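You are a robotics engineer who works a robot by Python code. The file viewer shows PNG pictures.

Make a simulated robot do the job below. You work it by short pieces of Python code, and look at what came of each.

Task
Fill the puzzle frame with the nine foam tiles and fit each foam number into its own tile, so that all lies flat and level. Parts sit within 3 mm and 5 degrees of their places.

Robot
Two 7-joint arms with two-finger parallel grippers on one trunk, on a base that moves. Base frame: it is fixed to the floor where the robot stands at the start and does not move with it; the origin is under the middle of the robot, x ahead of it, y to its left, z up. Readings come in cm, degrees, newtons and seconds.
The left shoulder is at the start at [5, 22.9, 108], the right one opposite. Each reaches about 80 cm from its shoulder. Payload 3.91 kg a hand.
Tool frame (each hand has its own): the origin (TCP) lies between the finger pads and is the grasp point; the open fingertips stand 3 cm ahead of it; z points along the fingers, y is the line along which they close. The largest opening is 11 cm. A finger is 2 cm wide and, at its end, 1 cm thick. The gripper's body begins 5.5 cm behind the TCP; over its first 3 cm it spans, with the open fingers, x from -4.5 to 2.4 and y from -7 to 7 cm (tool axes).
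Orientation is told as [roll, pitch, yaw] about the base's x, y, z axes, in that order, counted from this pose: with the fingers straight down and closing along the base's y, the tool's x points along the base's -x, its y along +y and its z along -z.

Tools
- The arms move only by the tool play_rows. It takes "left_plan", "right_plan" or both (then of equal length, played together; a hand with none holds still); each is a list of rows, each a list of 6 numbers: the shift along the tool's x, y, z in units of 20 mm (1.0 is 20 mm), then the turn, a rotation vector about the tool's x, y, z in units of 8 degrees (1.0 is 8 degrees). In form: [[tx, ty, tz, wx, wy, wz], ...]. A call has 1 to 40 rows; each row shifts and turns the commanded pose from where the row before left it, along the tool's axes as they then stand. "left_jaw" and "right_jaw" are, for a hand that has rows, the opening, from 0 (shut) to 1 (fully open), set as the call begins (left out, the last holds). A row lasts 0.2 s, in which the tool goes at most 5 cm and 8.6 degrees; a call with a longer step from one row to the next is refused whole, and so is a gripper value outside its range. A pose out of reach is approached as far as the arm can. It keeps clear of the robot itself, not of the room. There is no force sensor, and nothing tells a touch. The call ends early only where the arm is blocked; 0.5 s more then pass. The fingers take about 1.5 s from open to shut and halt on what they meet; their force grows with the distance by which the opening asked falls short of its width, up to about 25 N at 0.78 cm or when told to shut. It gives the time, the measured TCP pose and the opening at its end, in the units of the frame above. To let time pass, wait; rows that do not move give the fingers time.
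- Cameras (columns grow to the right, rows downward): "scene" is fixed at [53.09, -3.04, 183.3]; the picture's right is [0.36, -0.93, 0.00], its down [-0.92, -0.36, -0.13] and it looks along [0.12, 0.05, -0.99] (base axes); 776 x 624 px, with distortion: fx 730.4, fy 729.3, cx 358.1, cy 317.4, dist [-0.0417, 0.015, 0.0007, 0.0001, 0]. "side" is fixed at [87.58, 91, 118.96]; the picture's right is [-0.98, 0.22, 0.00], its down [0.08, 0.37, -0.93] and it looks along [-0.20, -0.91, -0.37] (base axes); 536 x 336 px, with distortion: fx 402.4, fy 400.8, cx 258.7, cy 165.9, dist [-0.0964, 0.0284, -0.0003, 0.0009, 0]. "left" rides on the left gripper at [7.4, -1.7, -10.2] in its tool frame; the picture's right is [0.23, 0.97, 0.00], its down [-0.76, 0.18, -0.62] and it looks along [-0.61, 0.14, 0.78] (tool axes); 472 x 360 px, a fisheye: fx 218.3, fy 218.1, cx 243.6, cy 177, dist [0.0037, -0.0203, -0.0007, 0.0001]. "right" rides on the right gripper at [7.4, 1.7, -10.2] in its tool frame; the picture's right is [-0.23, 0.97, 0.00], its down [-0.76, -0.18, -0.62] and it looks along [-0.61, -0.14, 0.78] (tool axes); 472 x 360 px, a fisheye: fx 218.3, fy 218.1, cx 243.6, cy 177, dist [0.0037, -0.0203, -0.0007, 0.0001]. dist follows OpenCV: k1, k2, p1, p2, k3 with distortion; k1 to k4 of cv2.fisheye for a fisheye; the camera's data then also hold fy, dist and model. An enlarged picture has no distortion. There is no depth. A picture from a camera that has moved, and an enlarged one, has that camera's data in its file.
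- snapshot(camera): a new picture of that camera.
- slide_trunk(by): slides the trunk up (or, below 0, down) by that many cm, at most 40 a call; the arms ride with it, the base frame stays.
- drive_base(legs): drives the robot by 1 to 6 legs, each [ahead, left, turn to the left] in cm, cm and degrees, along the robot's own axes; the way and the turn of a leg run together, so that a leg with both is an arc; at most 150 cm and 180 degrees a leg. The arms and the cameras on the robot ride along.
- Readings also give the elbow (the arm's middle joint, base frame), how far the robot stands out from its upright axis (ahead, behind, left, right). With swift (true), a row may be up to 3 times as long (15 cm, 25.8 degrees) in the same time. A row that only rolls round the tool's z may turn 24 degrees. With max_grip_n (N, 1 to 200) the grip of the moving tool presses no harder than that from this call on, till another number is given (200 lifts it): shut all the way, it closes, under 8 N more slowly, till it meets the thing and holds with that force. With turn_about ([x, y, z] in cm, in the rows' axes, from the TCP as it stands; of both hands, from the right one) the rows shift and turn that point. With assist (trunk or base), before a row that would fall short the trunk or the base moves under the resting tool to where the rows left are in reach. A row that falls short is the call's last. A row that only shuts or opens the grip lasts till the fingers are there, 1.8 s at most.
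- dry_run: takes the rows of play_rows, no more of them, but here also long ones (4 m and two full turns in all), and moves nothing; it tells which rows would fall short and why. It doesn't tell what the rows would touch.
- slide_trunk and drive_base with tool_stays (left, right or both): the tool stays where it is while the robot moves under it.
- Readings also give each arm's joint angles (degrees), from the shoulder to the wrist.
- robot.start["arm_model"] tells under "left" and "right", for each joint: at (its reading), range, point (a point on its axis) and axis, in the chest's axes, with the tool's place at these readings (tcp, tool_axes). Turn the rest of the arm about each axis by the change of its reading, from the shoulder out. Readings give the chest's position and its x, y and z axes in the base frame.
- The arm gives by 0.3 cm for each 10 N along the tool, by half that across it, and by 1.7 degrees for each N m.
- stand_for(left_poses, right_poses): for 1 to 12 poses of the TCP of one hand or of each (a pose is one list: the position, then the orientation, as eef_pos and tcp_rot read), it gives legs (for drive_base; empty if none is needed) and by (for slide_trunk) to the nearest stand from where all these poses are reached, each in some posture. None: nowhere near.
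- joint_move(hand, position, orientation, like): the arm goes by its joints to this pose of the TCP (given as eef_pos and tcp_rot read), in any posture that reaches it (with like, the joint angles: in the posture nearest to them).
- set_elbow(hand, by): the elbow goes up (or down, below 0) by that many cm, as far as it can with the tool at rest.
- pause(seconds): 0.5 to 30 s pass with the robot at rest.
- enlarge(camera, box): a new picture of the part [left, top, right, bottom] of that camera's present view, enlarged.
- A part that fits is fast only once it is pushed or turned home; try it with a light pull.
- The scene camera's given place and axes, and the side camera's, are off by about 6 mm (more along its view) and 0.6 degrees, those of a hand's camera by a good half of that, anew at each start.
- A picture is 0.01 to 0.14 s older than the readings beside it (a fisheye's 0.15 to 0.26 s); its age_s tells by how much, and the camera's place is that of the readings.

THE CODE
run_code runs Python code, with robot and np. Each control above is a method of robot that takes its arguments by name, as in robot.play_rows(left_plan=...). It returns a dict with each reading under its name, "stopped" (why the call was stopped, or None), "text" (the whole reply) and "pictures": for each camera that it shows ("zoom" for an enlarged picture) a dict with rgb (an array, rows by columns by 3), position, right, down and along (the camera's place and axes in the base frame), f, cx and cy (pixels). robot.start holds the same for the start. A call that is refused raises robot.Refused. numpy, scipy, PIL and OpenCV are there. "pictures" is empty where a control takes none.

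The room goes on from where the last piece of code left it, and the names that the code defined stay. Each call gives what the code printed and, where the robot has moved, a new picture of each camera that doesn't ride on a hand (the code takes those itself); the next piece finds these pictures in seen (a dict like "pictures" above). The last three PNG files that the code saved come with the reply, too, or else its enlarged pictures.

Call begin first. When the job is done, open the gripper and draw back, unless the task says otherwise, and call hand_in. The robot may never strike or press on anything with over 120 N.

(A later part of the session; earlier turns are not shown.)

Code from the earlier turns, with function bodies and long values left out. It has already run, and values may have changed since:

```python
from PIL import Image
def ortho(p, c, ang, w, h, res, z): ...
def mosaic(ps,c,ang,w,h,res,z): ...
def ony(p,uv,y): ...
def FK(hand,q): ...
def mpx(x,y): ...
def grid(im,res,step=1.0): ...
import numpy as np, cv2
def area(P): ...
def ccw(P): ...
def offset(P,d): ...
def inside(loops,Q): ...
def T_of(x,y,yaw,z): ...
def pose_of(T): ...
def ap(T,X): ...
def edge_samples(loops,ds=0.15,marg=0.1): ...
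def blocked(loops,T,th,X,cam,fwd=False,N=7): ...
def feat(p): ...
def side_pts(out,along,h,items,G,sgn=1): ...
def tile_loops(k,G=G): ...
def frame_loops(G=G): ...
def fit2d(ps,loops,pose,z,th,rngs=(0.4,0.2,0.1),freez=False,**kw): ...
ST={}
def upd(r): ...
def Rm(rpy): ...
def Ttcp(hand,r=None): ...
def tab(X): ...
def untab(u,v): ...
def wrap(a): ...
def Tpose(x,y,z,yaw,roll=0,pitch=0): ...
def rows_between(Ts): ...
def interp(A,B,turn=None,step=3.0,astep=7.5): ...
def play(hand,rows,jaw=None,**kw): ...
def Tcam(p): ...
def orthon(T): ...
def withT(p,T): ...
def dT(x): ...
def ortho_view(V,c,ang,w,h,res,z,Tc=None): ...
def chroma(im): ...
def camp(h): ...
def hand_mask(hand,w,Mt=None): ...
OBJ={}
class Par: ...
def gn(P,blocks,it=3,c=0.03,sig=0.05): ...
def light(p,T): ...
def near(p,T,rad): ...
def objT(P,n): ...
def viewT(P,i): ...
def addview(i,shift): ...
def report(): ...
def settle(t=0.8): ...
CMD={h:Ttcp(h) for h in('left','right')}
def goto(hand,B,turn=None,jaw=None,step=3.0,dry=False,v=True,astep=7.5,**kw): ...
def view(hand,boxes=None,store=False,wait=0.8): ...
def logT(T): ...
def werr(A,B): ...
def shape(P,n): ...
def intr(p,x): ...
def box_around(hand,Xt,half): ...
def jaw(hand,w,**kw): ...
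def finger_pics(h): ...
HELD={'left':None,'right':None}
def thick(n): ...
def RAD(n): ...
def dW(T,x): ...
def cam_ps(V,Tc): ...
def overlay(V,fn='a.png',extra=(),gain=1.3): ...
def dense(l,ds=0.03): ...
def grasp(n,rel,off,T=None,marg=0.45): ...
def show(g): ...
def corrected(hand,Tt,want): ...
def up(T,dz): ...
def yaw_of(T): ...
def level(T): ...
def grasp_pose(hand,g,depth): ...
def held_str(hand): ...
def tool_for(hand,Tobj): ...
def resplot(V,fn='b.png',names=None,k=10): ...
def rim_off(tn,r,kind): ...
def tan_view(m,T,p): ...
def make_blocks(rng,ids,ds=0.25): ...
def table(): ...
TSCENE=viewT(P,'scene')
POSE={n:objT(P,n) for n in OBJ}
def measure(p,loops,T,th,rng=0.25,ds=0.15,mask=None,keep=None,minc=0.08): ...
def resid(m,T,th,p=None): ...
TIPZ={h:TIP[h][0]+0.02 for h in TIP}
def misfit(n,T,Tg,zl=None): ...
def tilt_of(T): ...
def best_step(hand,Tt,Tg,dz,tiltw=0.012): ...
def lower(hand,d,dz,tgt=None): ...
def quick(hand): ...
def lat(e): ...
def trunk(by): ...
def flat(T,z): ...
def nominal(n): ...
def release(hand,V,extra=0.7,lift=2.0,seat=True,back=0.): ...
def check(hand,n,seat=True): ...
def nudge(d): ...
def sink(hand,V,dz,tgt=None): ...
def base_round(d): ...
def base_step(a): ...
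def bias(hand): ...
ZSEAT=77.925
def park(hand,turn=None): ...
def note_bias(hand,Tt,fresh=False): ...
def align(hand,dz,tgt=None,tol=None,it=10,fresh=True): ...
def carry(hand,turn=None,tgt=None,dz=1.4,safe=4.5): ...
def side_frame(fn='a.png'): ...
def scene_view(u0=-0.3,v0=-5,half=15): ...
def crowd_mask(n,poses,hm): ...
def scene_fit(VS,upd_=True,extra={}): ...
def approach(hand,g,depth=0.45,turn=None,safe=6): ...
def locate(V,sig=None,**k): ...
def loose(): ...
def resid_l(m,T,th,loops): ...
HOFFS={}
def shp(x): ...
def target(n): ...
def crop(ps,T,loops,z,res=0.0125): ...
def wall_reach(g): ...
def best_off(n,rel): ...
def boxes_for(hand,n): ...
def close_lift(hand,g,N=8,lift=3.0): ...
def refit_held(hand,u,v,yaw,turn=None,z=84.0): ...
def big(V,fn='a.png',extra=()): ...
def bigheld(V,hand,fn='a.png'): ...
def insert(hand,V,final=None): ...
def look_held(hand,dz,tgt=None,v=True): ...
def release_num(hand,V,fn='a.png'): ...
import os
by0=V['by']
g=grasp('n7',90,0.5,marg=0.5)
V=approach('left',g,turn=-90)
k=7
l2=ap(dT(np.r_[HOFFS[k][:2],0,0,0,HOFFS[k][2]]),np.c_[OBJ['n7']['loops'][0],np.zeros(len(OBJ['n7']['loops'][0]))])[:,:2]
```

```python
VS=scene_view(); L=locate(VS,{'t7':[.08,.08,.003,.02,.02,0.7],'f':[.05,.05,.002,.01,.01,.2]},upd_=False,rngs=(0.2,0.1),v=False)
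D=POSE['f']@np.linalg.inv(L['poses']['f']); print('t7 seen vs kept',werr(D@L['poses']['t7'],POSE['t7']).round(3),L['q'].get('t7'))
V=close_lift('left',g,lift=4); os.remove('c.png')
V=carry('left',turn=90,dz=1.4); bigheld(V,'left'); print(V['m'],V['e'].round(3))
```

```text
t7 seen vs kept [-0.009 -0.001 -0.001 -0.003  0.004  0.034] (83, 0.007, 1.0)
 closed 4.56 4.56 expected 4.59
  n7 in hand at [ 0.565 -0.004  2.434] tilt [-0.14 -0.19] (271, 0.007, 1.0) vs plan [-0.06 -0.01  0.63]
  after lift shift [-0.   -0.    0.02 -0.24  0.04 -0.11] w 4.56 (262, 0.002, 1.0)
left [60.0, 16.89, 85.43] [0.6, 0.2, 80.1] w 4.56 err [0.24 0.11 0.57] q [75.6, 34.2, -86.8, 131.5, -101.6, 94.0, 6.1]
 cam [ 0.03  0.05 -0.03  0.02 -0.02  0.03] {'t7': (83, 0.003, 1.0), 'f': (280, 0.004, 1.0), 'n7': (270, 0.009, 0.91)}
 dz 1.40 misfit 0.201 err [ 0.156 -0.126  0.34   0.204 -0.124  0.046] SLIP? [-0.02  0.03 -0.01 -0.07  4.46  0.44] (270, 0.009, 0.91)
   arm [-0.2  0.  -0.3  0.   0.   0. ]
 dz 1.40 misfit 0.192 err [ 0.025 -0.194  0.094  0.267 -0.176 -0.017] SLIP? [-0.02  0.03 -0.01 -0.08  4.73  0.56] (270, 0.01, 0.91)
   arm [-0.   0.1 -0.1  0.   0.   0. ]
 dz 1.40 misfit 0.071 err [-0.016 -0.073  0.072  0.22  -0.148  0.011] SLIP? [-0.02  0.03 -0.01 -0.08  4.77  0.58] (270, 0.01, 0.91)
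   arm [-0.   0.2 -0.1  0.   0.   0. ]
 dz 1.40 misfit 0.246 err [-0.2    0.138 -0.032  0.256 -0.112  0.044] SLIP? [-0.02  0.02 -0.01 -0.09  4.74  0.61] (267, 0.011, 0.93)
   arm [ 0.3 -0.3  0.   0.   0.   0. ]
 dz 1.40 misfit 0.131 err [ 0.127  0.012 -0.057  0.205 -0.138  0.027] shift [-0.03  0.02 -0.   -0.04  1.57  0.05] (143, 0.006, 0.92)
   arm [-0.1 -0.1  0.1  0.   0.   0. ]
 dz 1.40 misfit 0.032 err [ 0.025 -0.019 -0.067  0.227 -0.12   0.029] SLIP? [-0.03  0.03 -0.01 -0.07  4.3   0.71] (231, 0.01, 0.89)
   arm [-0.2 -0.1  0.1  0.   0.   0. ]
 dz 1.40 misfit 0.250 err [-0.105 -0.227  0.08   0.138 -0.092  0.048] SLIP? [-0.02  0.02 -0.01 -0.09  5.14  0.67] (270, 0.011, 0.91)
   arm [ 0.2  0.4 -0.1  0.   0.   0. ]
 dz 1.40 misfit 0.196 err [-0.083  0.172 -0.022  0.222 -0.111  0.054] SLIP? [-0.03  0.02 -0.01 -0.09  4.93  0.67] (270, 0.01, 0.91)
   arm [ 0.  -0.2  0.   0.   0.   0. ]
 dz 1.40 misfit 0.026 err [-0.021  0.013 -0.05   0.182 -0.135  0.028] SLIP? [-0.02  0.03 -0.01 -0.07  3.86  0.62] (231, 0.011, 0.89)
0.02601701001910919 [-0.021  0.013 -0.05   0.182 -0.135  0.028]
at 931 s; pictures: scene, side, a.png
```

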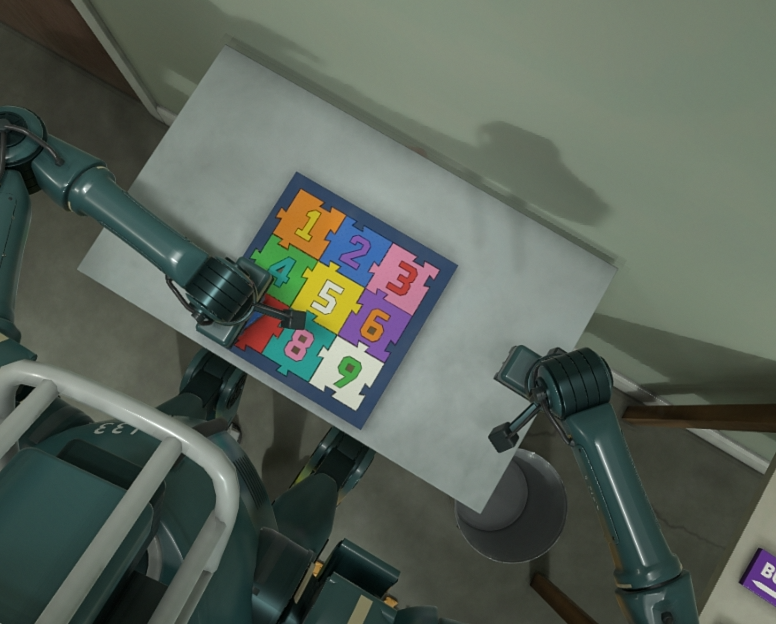

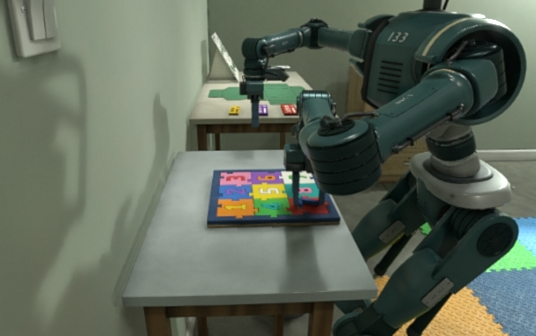

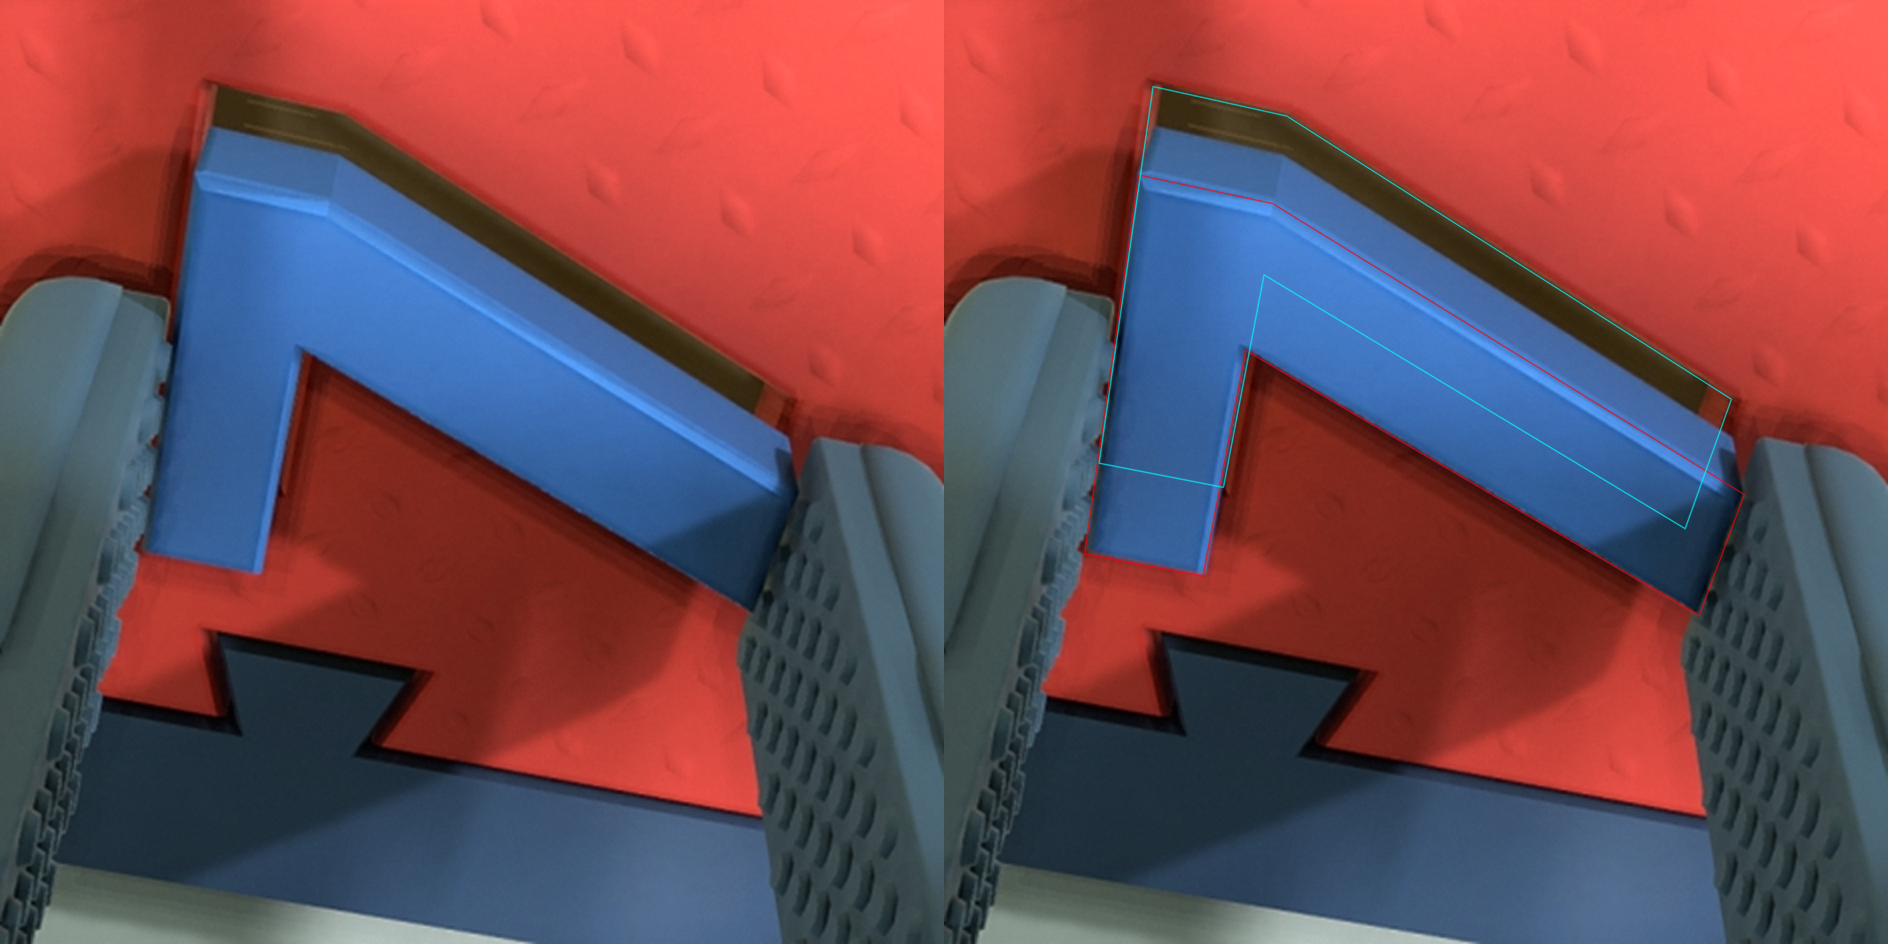

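```python
V=sink('left',V,0.8); tot=V['by']; bigheld(V,'left'); print(V['m'],V['e'].round(3),tot)
```

```text
dz 0.80 misfit 0.077 err [-0.034  0.065 -0.029  0.286 -0.141  0.012] shift [-0.03  0.02 -0.   -0.05  1.32  0.16] (143, 0.005, 0.93)
0.07675752867206938 [-0.034  0.065 -0.029  0.286 -0.141  0.012] -0.5502795108423923
at 932 s; pictures: scene, side, a.png
```

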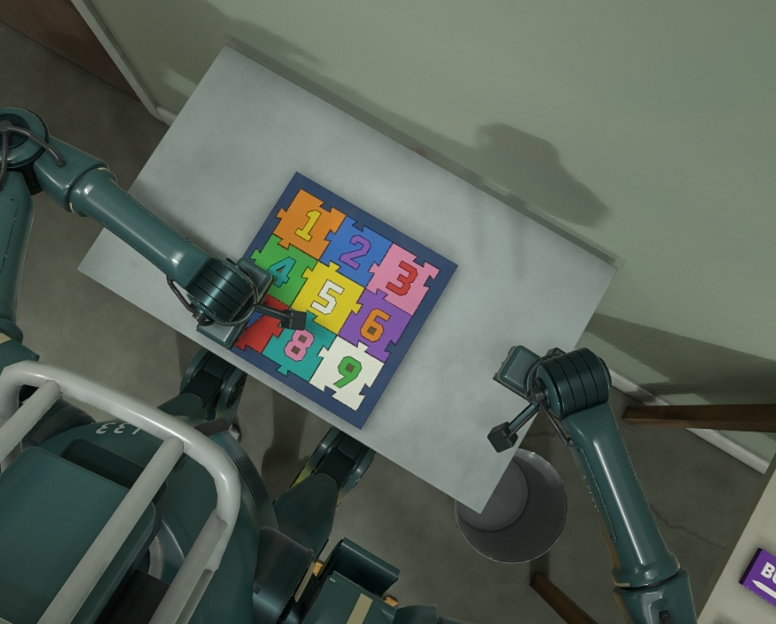

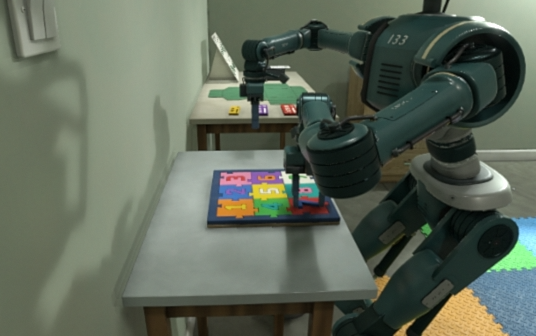

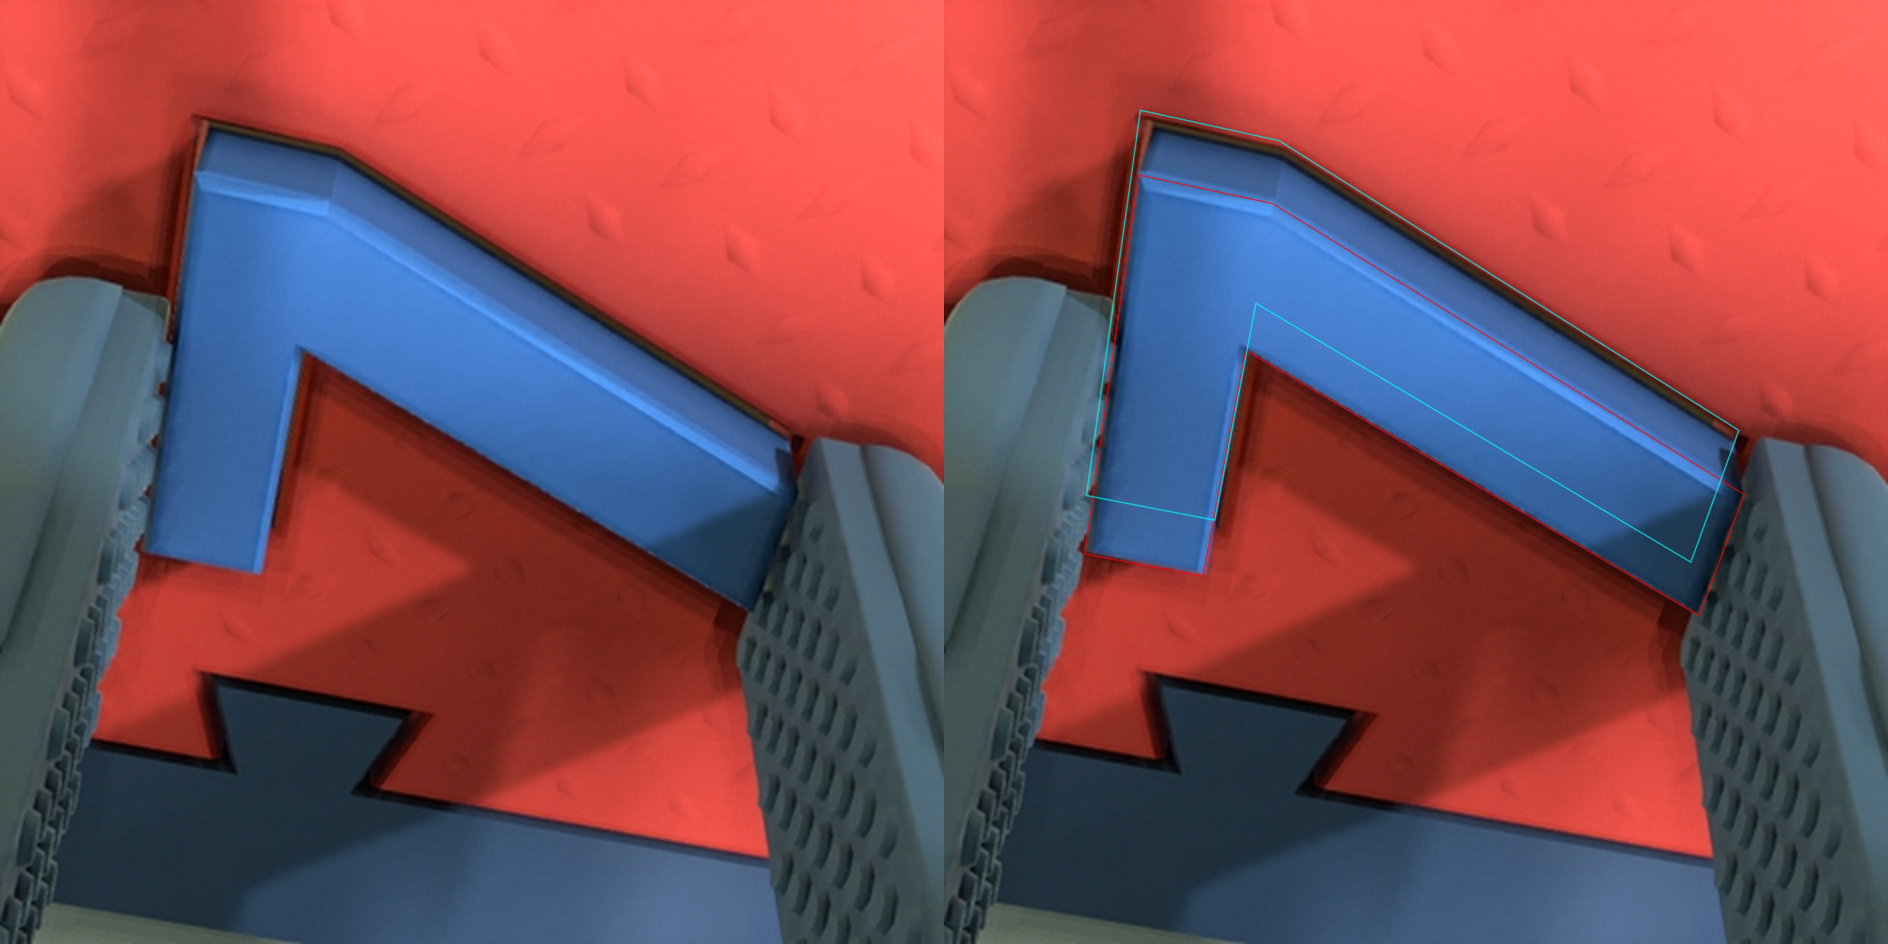

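```python
V['dz']=0.8+V['e'][2]
V=sink('left',V,TIPZ['left']-HELD['left'][1][2,3]+0.1); tot+=V['by']; V['back']=-tot; bigheld(V,'left','b.png')
if V['e'][2]<0.1 and not V['slip']: V=release_num('left',V,'a.png')
```

```text
dz 0.61 misfit 0.096 err [ 0.027 -0.095  0.155  0.238 -0.139  0.013] shift [-0.03  0.02 -0.   -0.04  1.19  0.14] (143, 0.005, 0.91)
at 934 s; pictures: scene, side, b.png
```

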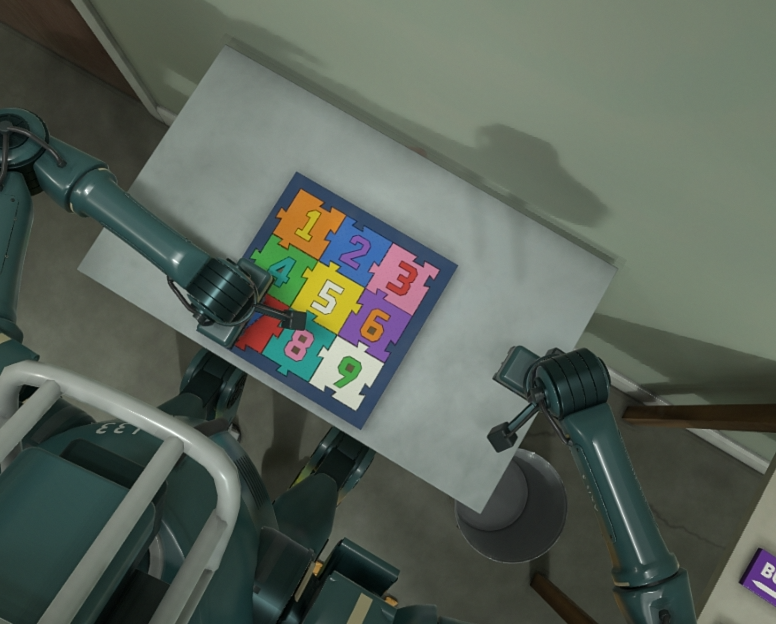

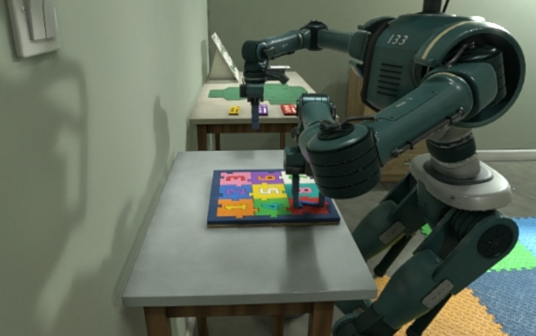

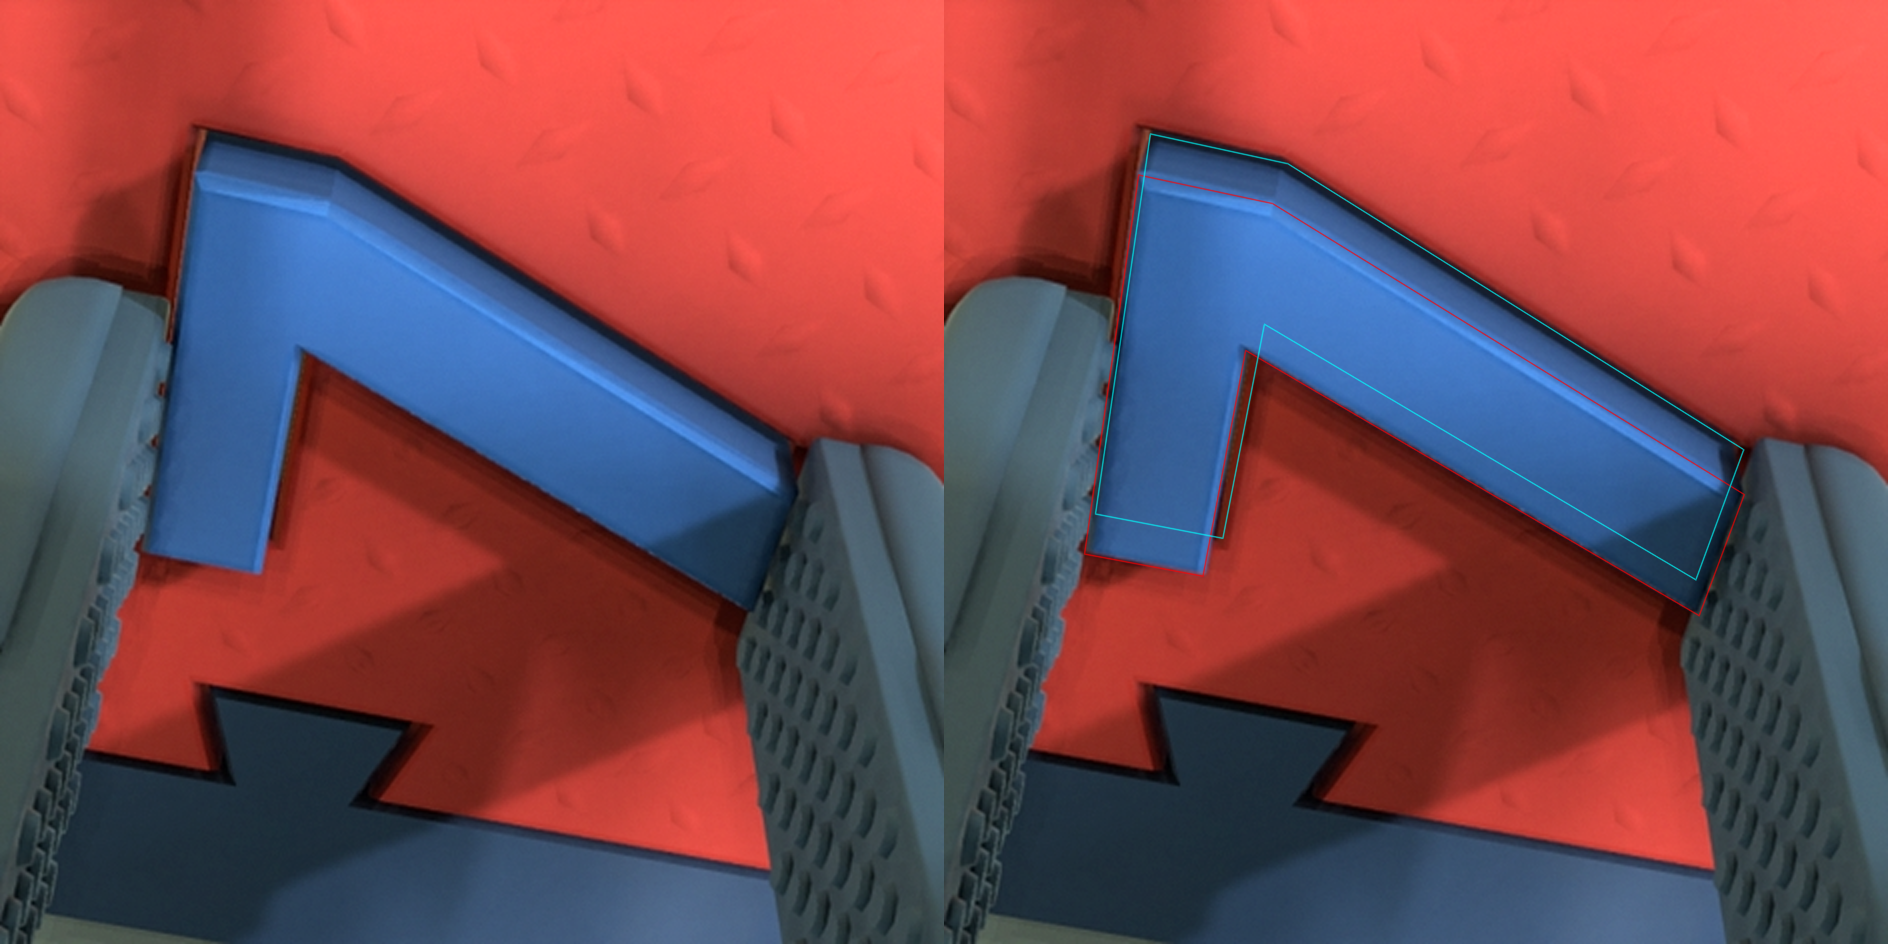

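```python
V=release_num('left',V,'a.png')
```

```text
at 936 s; pictures: scene, side, a.png
```

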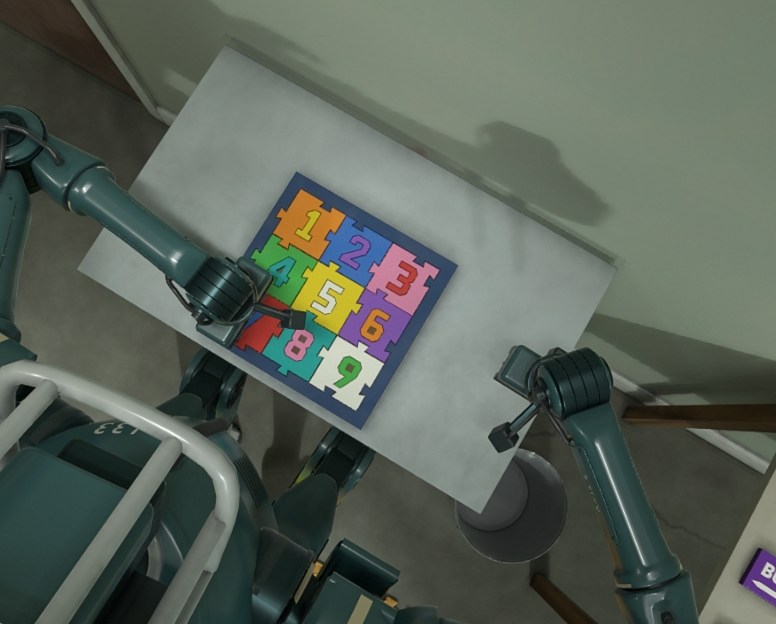

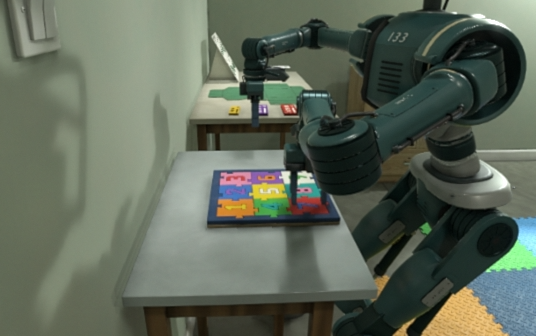

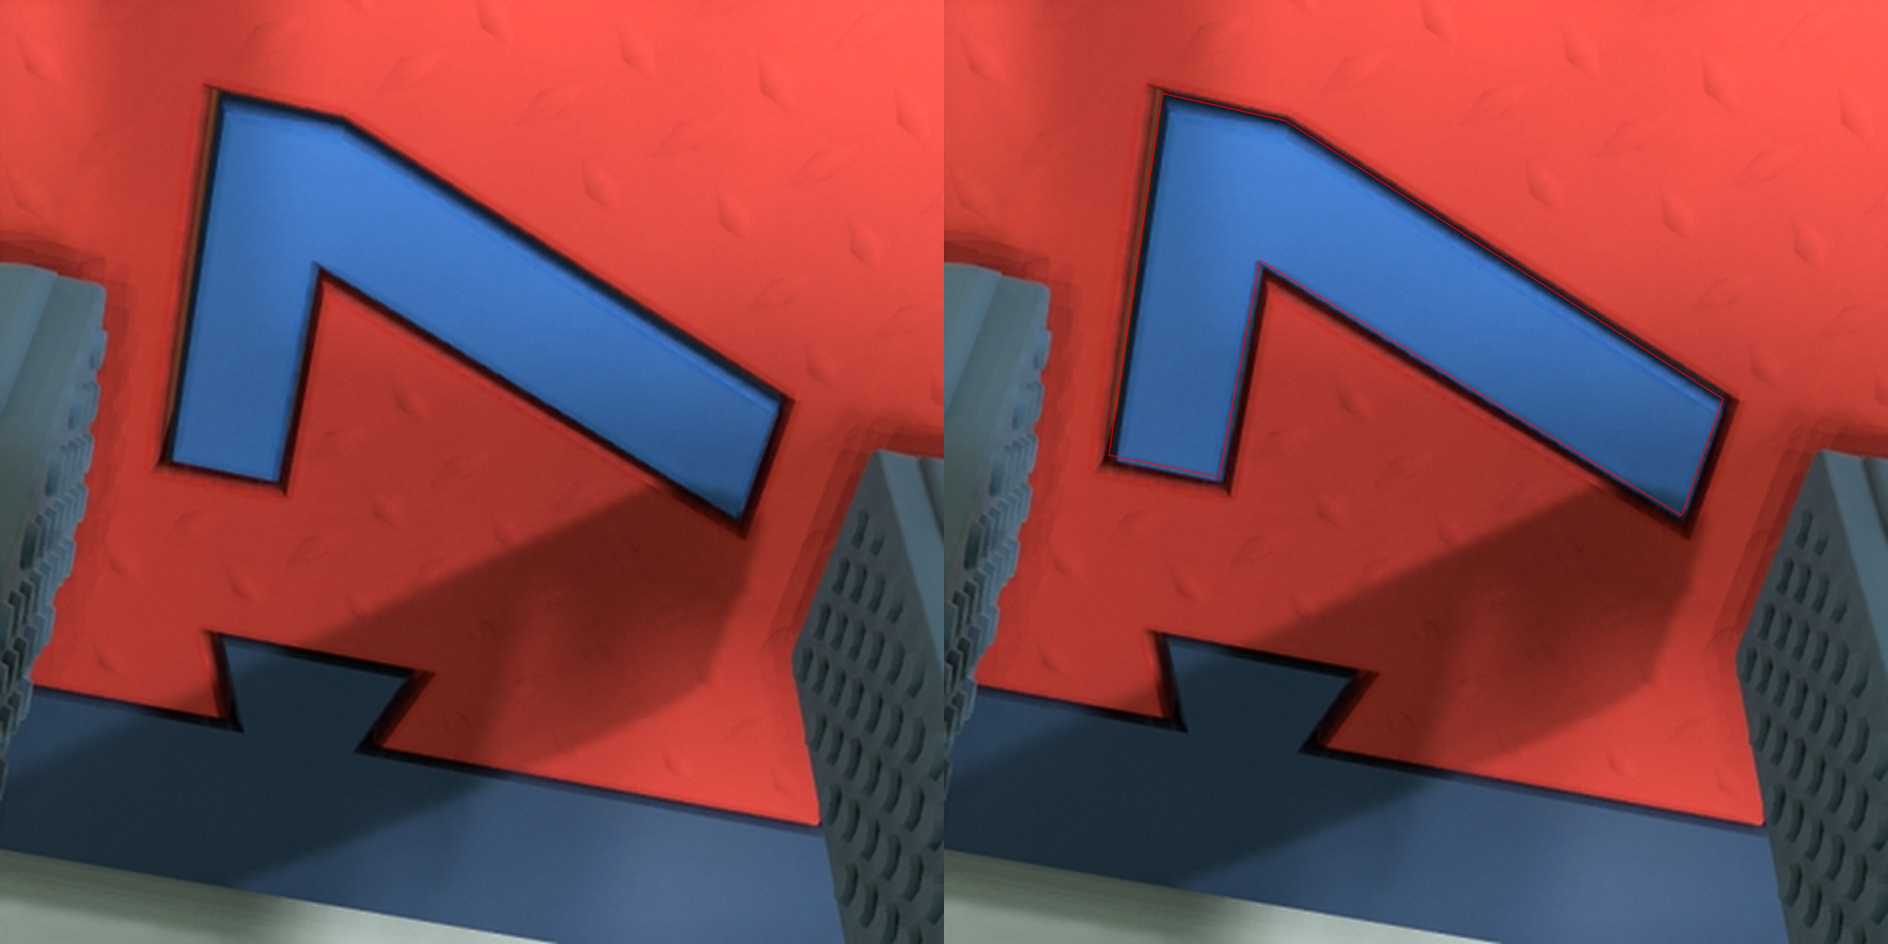

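```python
goto('left',up(CMD['left'],7),v=False)
goto('left',Tpose(*untab(-31,-14),98,-9.6),-90)
VS=scene_view()
TOP=mosaic(cam_ps(VS,TSCENE),POSE['f'][:2,3],pose_of(POSE['f'])[2],29,29,0.025,ZSEAT)
Image.fromarray(TOP).save('b.png')
side_frame('a.png')
```

```text
left [63.49, 39.06, 98.6] [-0.1, 0.5, -9.3] w 5.48 err [0.42 0.16 0.6 ] q [86.8, 83.1, -66.9, 135.2, -75.4, 104.3, -126.1]
at 940 s; pictures: scene, side, b.png, a.png
```

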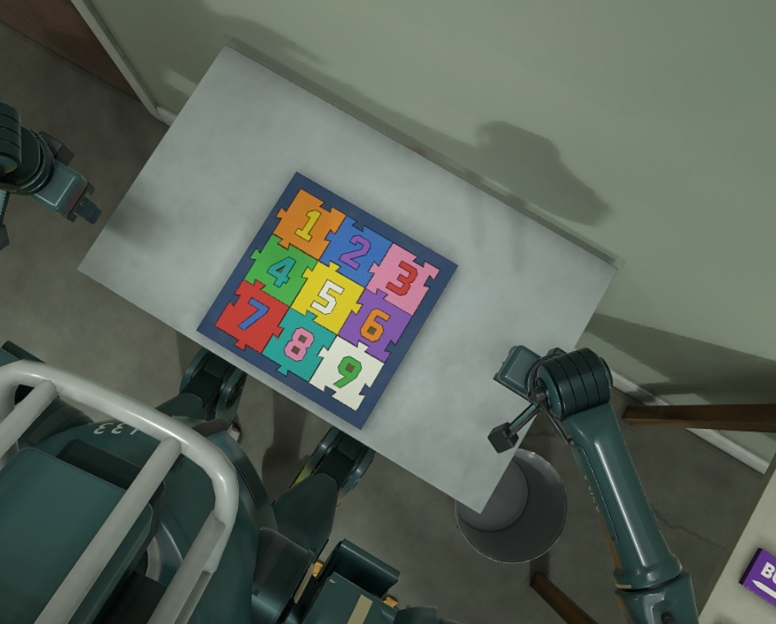

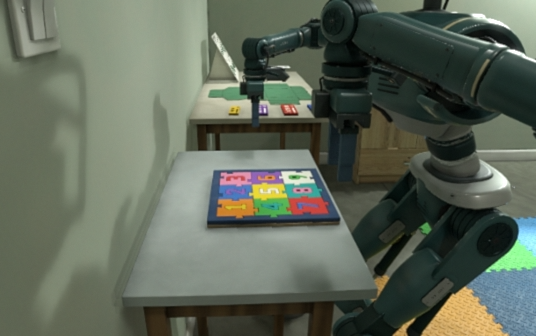

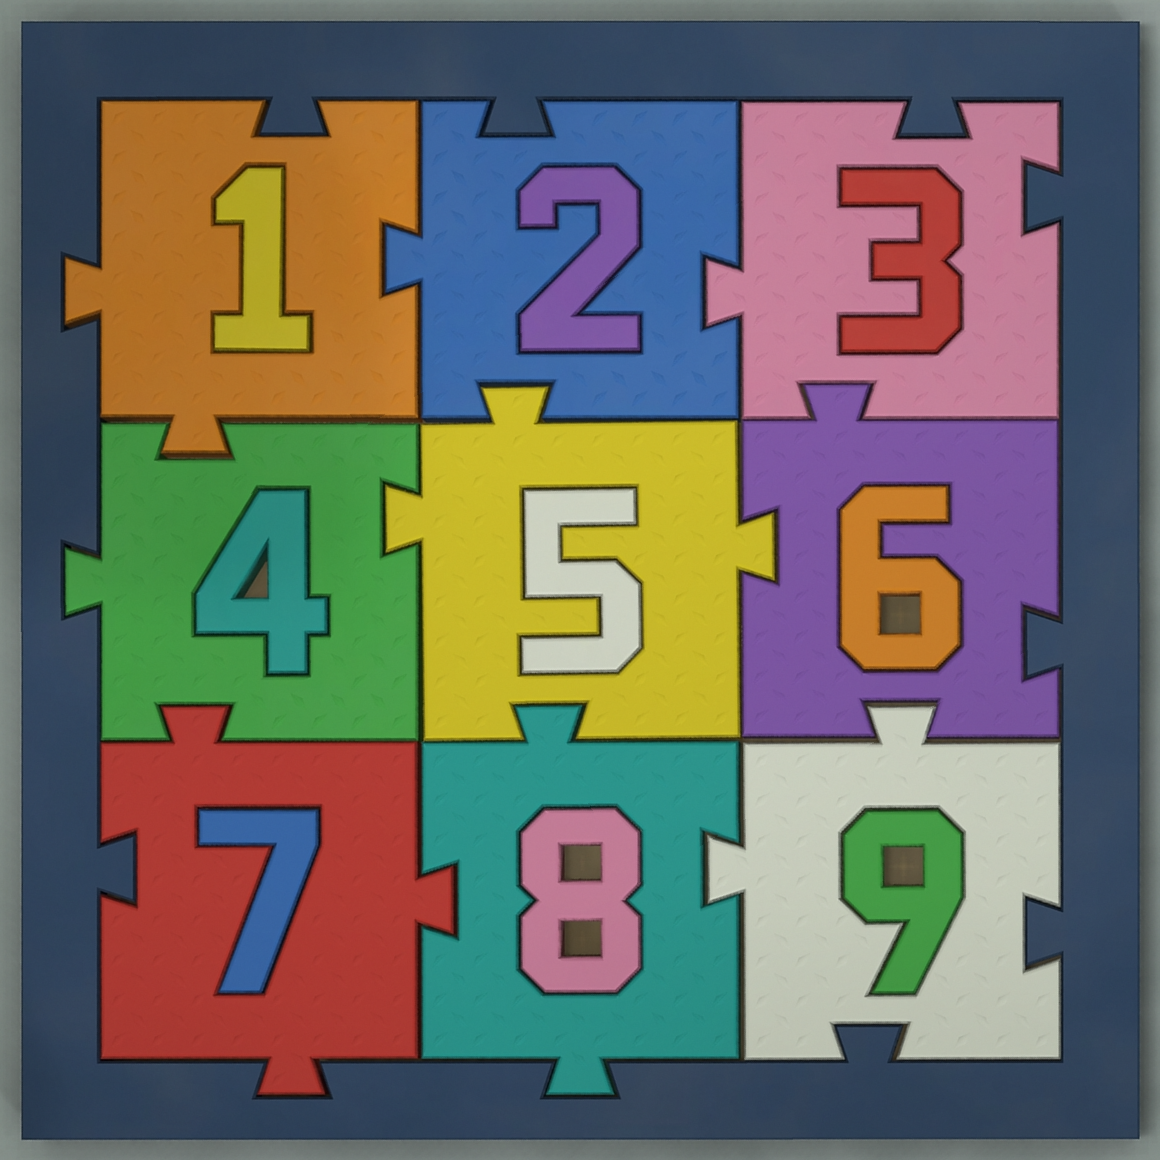

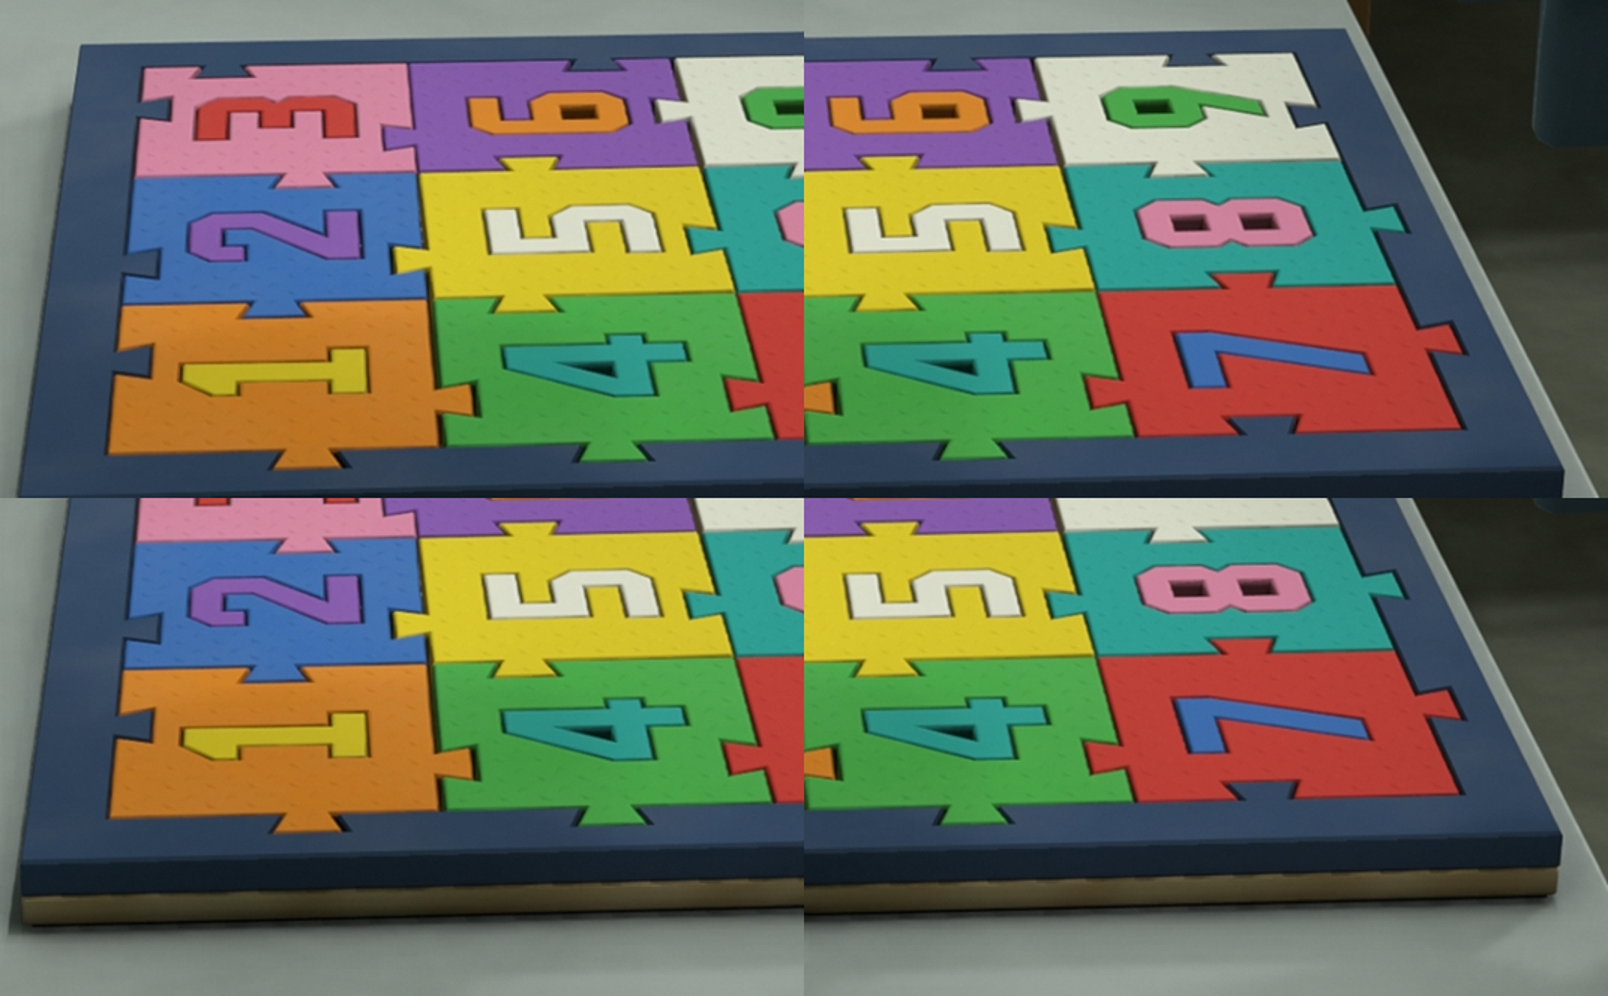

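```python
goto('right',Tpose(*untab(31,-14),98,-9.6))
jaw('right',11); jaw('left',11)
robot.pause(seconds=3)
VS=scene_view()
TOP2=mosaic(cam_ps(VS,TSCENE),POSE['f'][:2,3],pose_of(POSE['f'])[2],29,29,0.025,ZSEAT)
# measure each number's place from above by matching its outline
ang=np.radians(pose_of(POSE['f'])[2]);G=cv2.GaussianBlur(TOP2.astype(np.float32),(0,0),1.0).sum(2)
Fi=np.linalg.inv(POSE['f']);from scipy.ndimage import map_coordinates
ov=TOP2.copy()
def px(X): return np.c_[580+X[:,0]/0.025-0.5,580-X[:,1]/0.025-0.5]
for k in range(1,10):
    T=nominal('t%d'%k)
    for l in OBJ['t%d'%k]['loops']:
        cv2.polylines(ov,[np.int32(px(ap(Fi@T,np.c_[l,np.zeros(len(l))]))*16)],True,(255,255,255),1,cv2.LINE_AA,4)
Image.fromarray(cv2.addWeighted(ov,.6,TOP2,.4,0)).save('b.png')
print('mean change since last look',np.abs(TOP2.astype(int)-TOP).mean().round(2),'jaws',ST['left_width'],ST['right_width'])
```

```text
right [52.18, -21.42, 98.61] [-0.1, -0.1, -11.0] w 5.47 err [-0.55  0.81  0.61] q [111.1, 84.3, -91.1, 138.5, -73.6, 101.5, -122.5]
mean change since last look 0.92 jaws 10.99 10.99
at 947 s; pictures: scene, side, b.png
```

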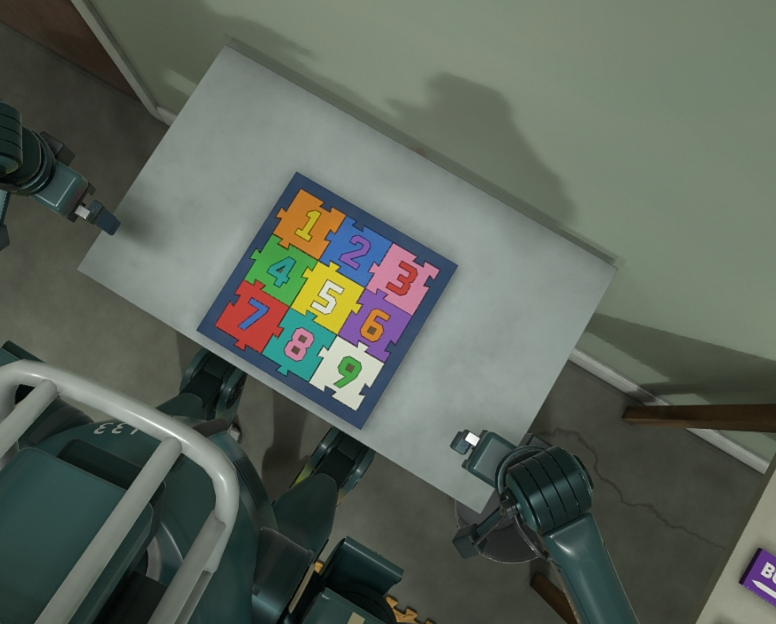

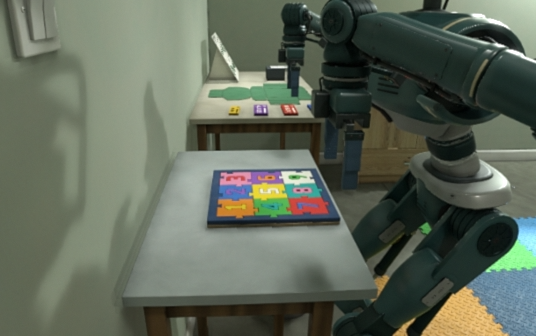

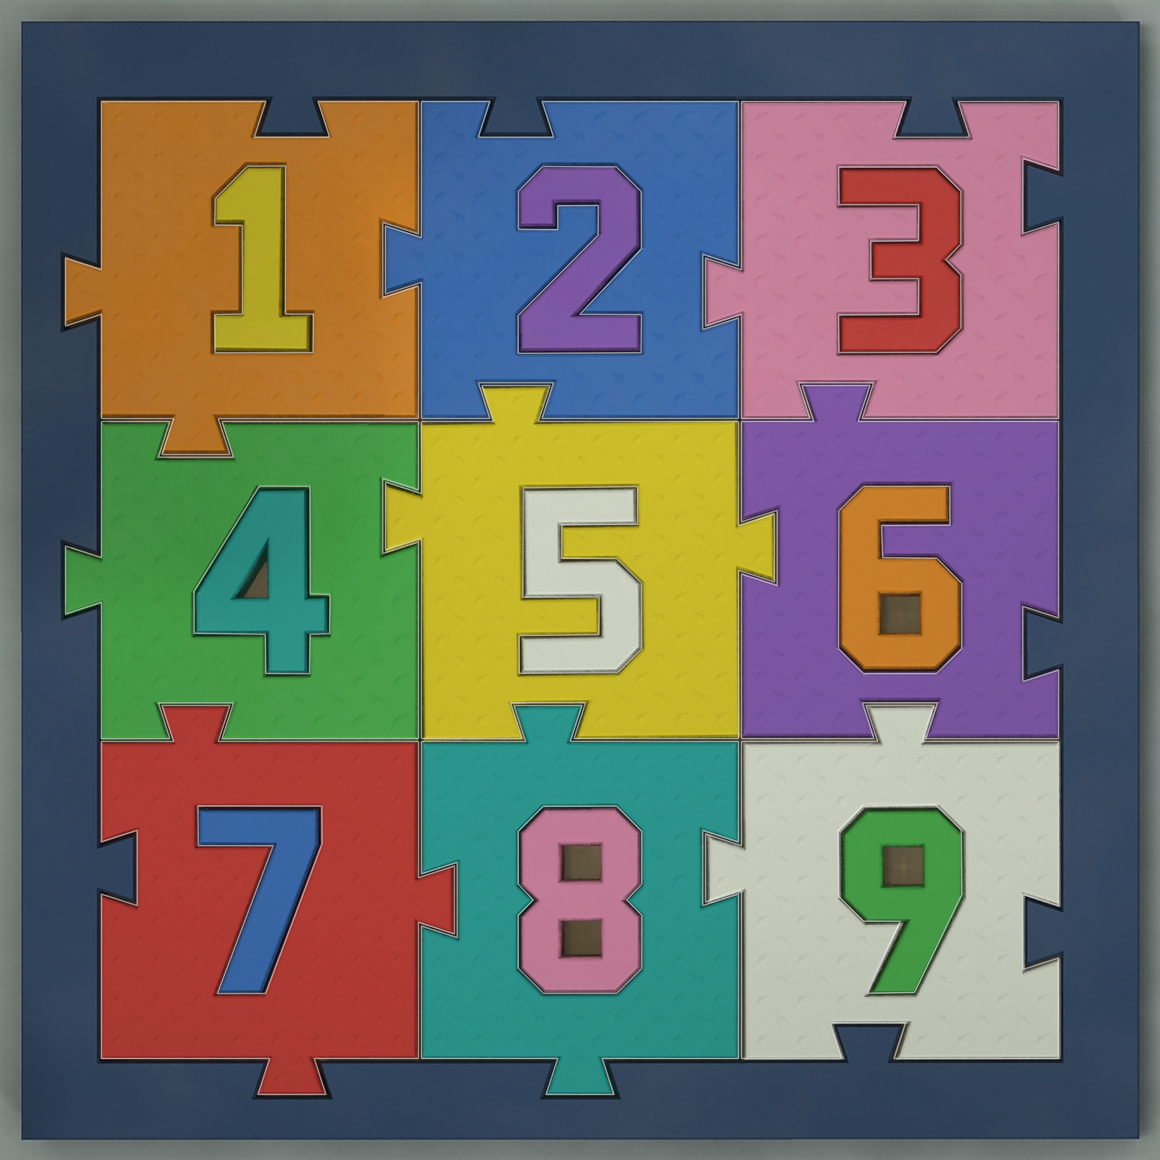

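Request:
hand_in()

```text
Handed in.
```

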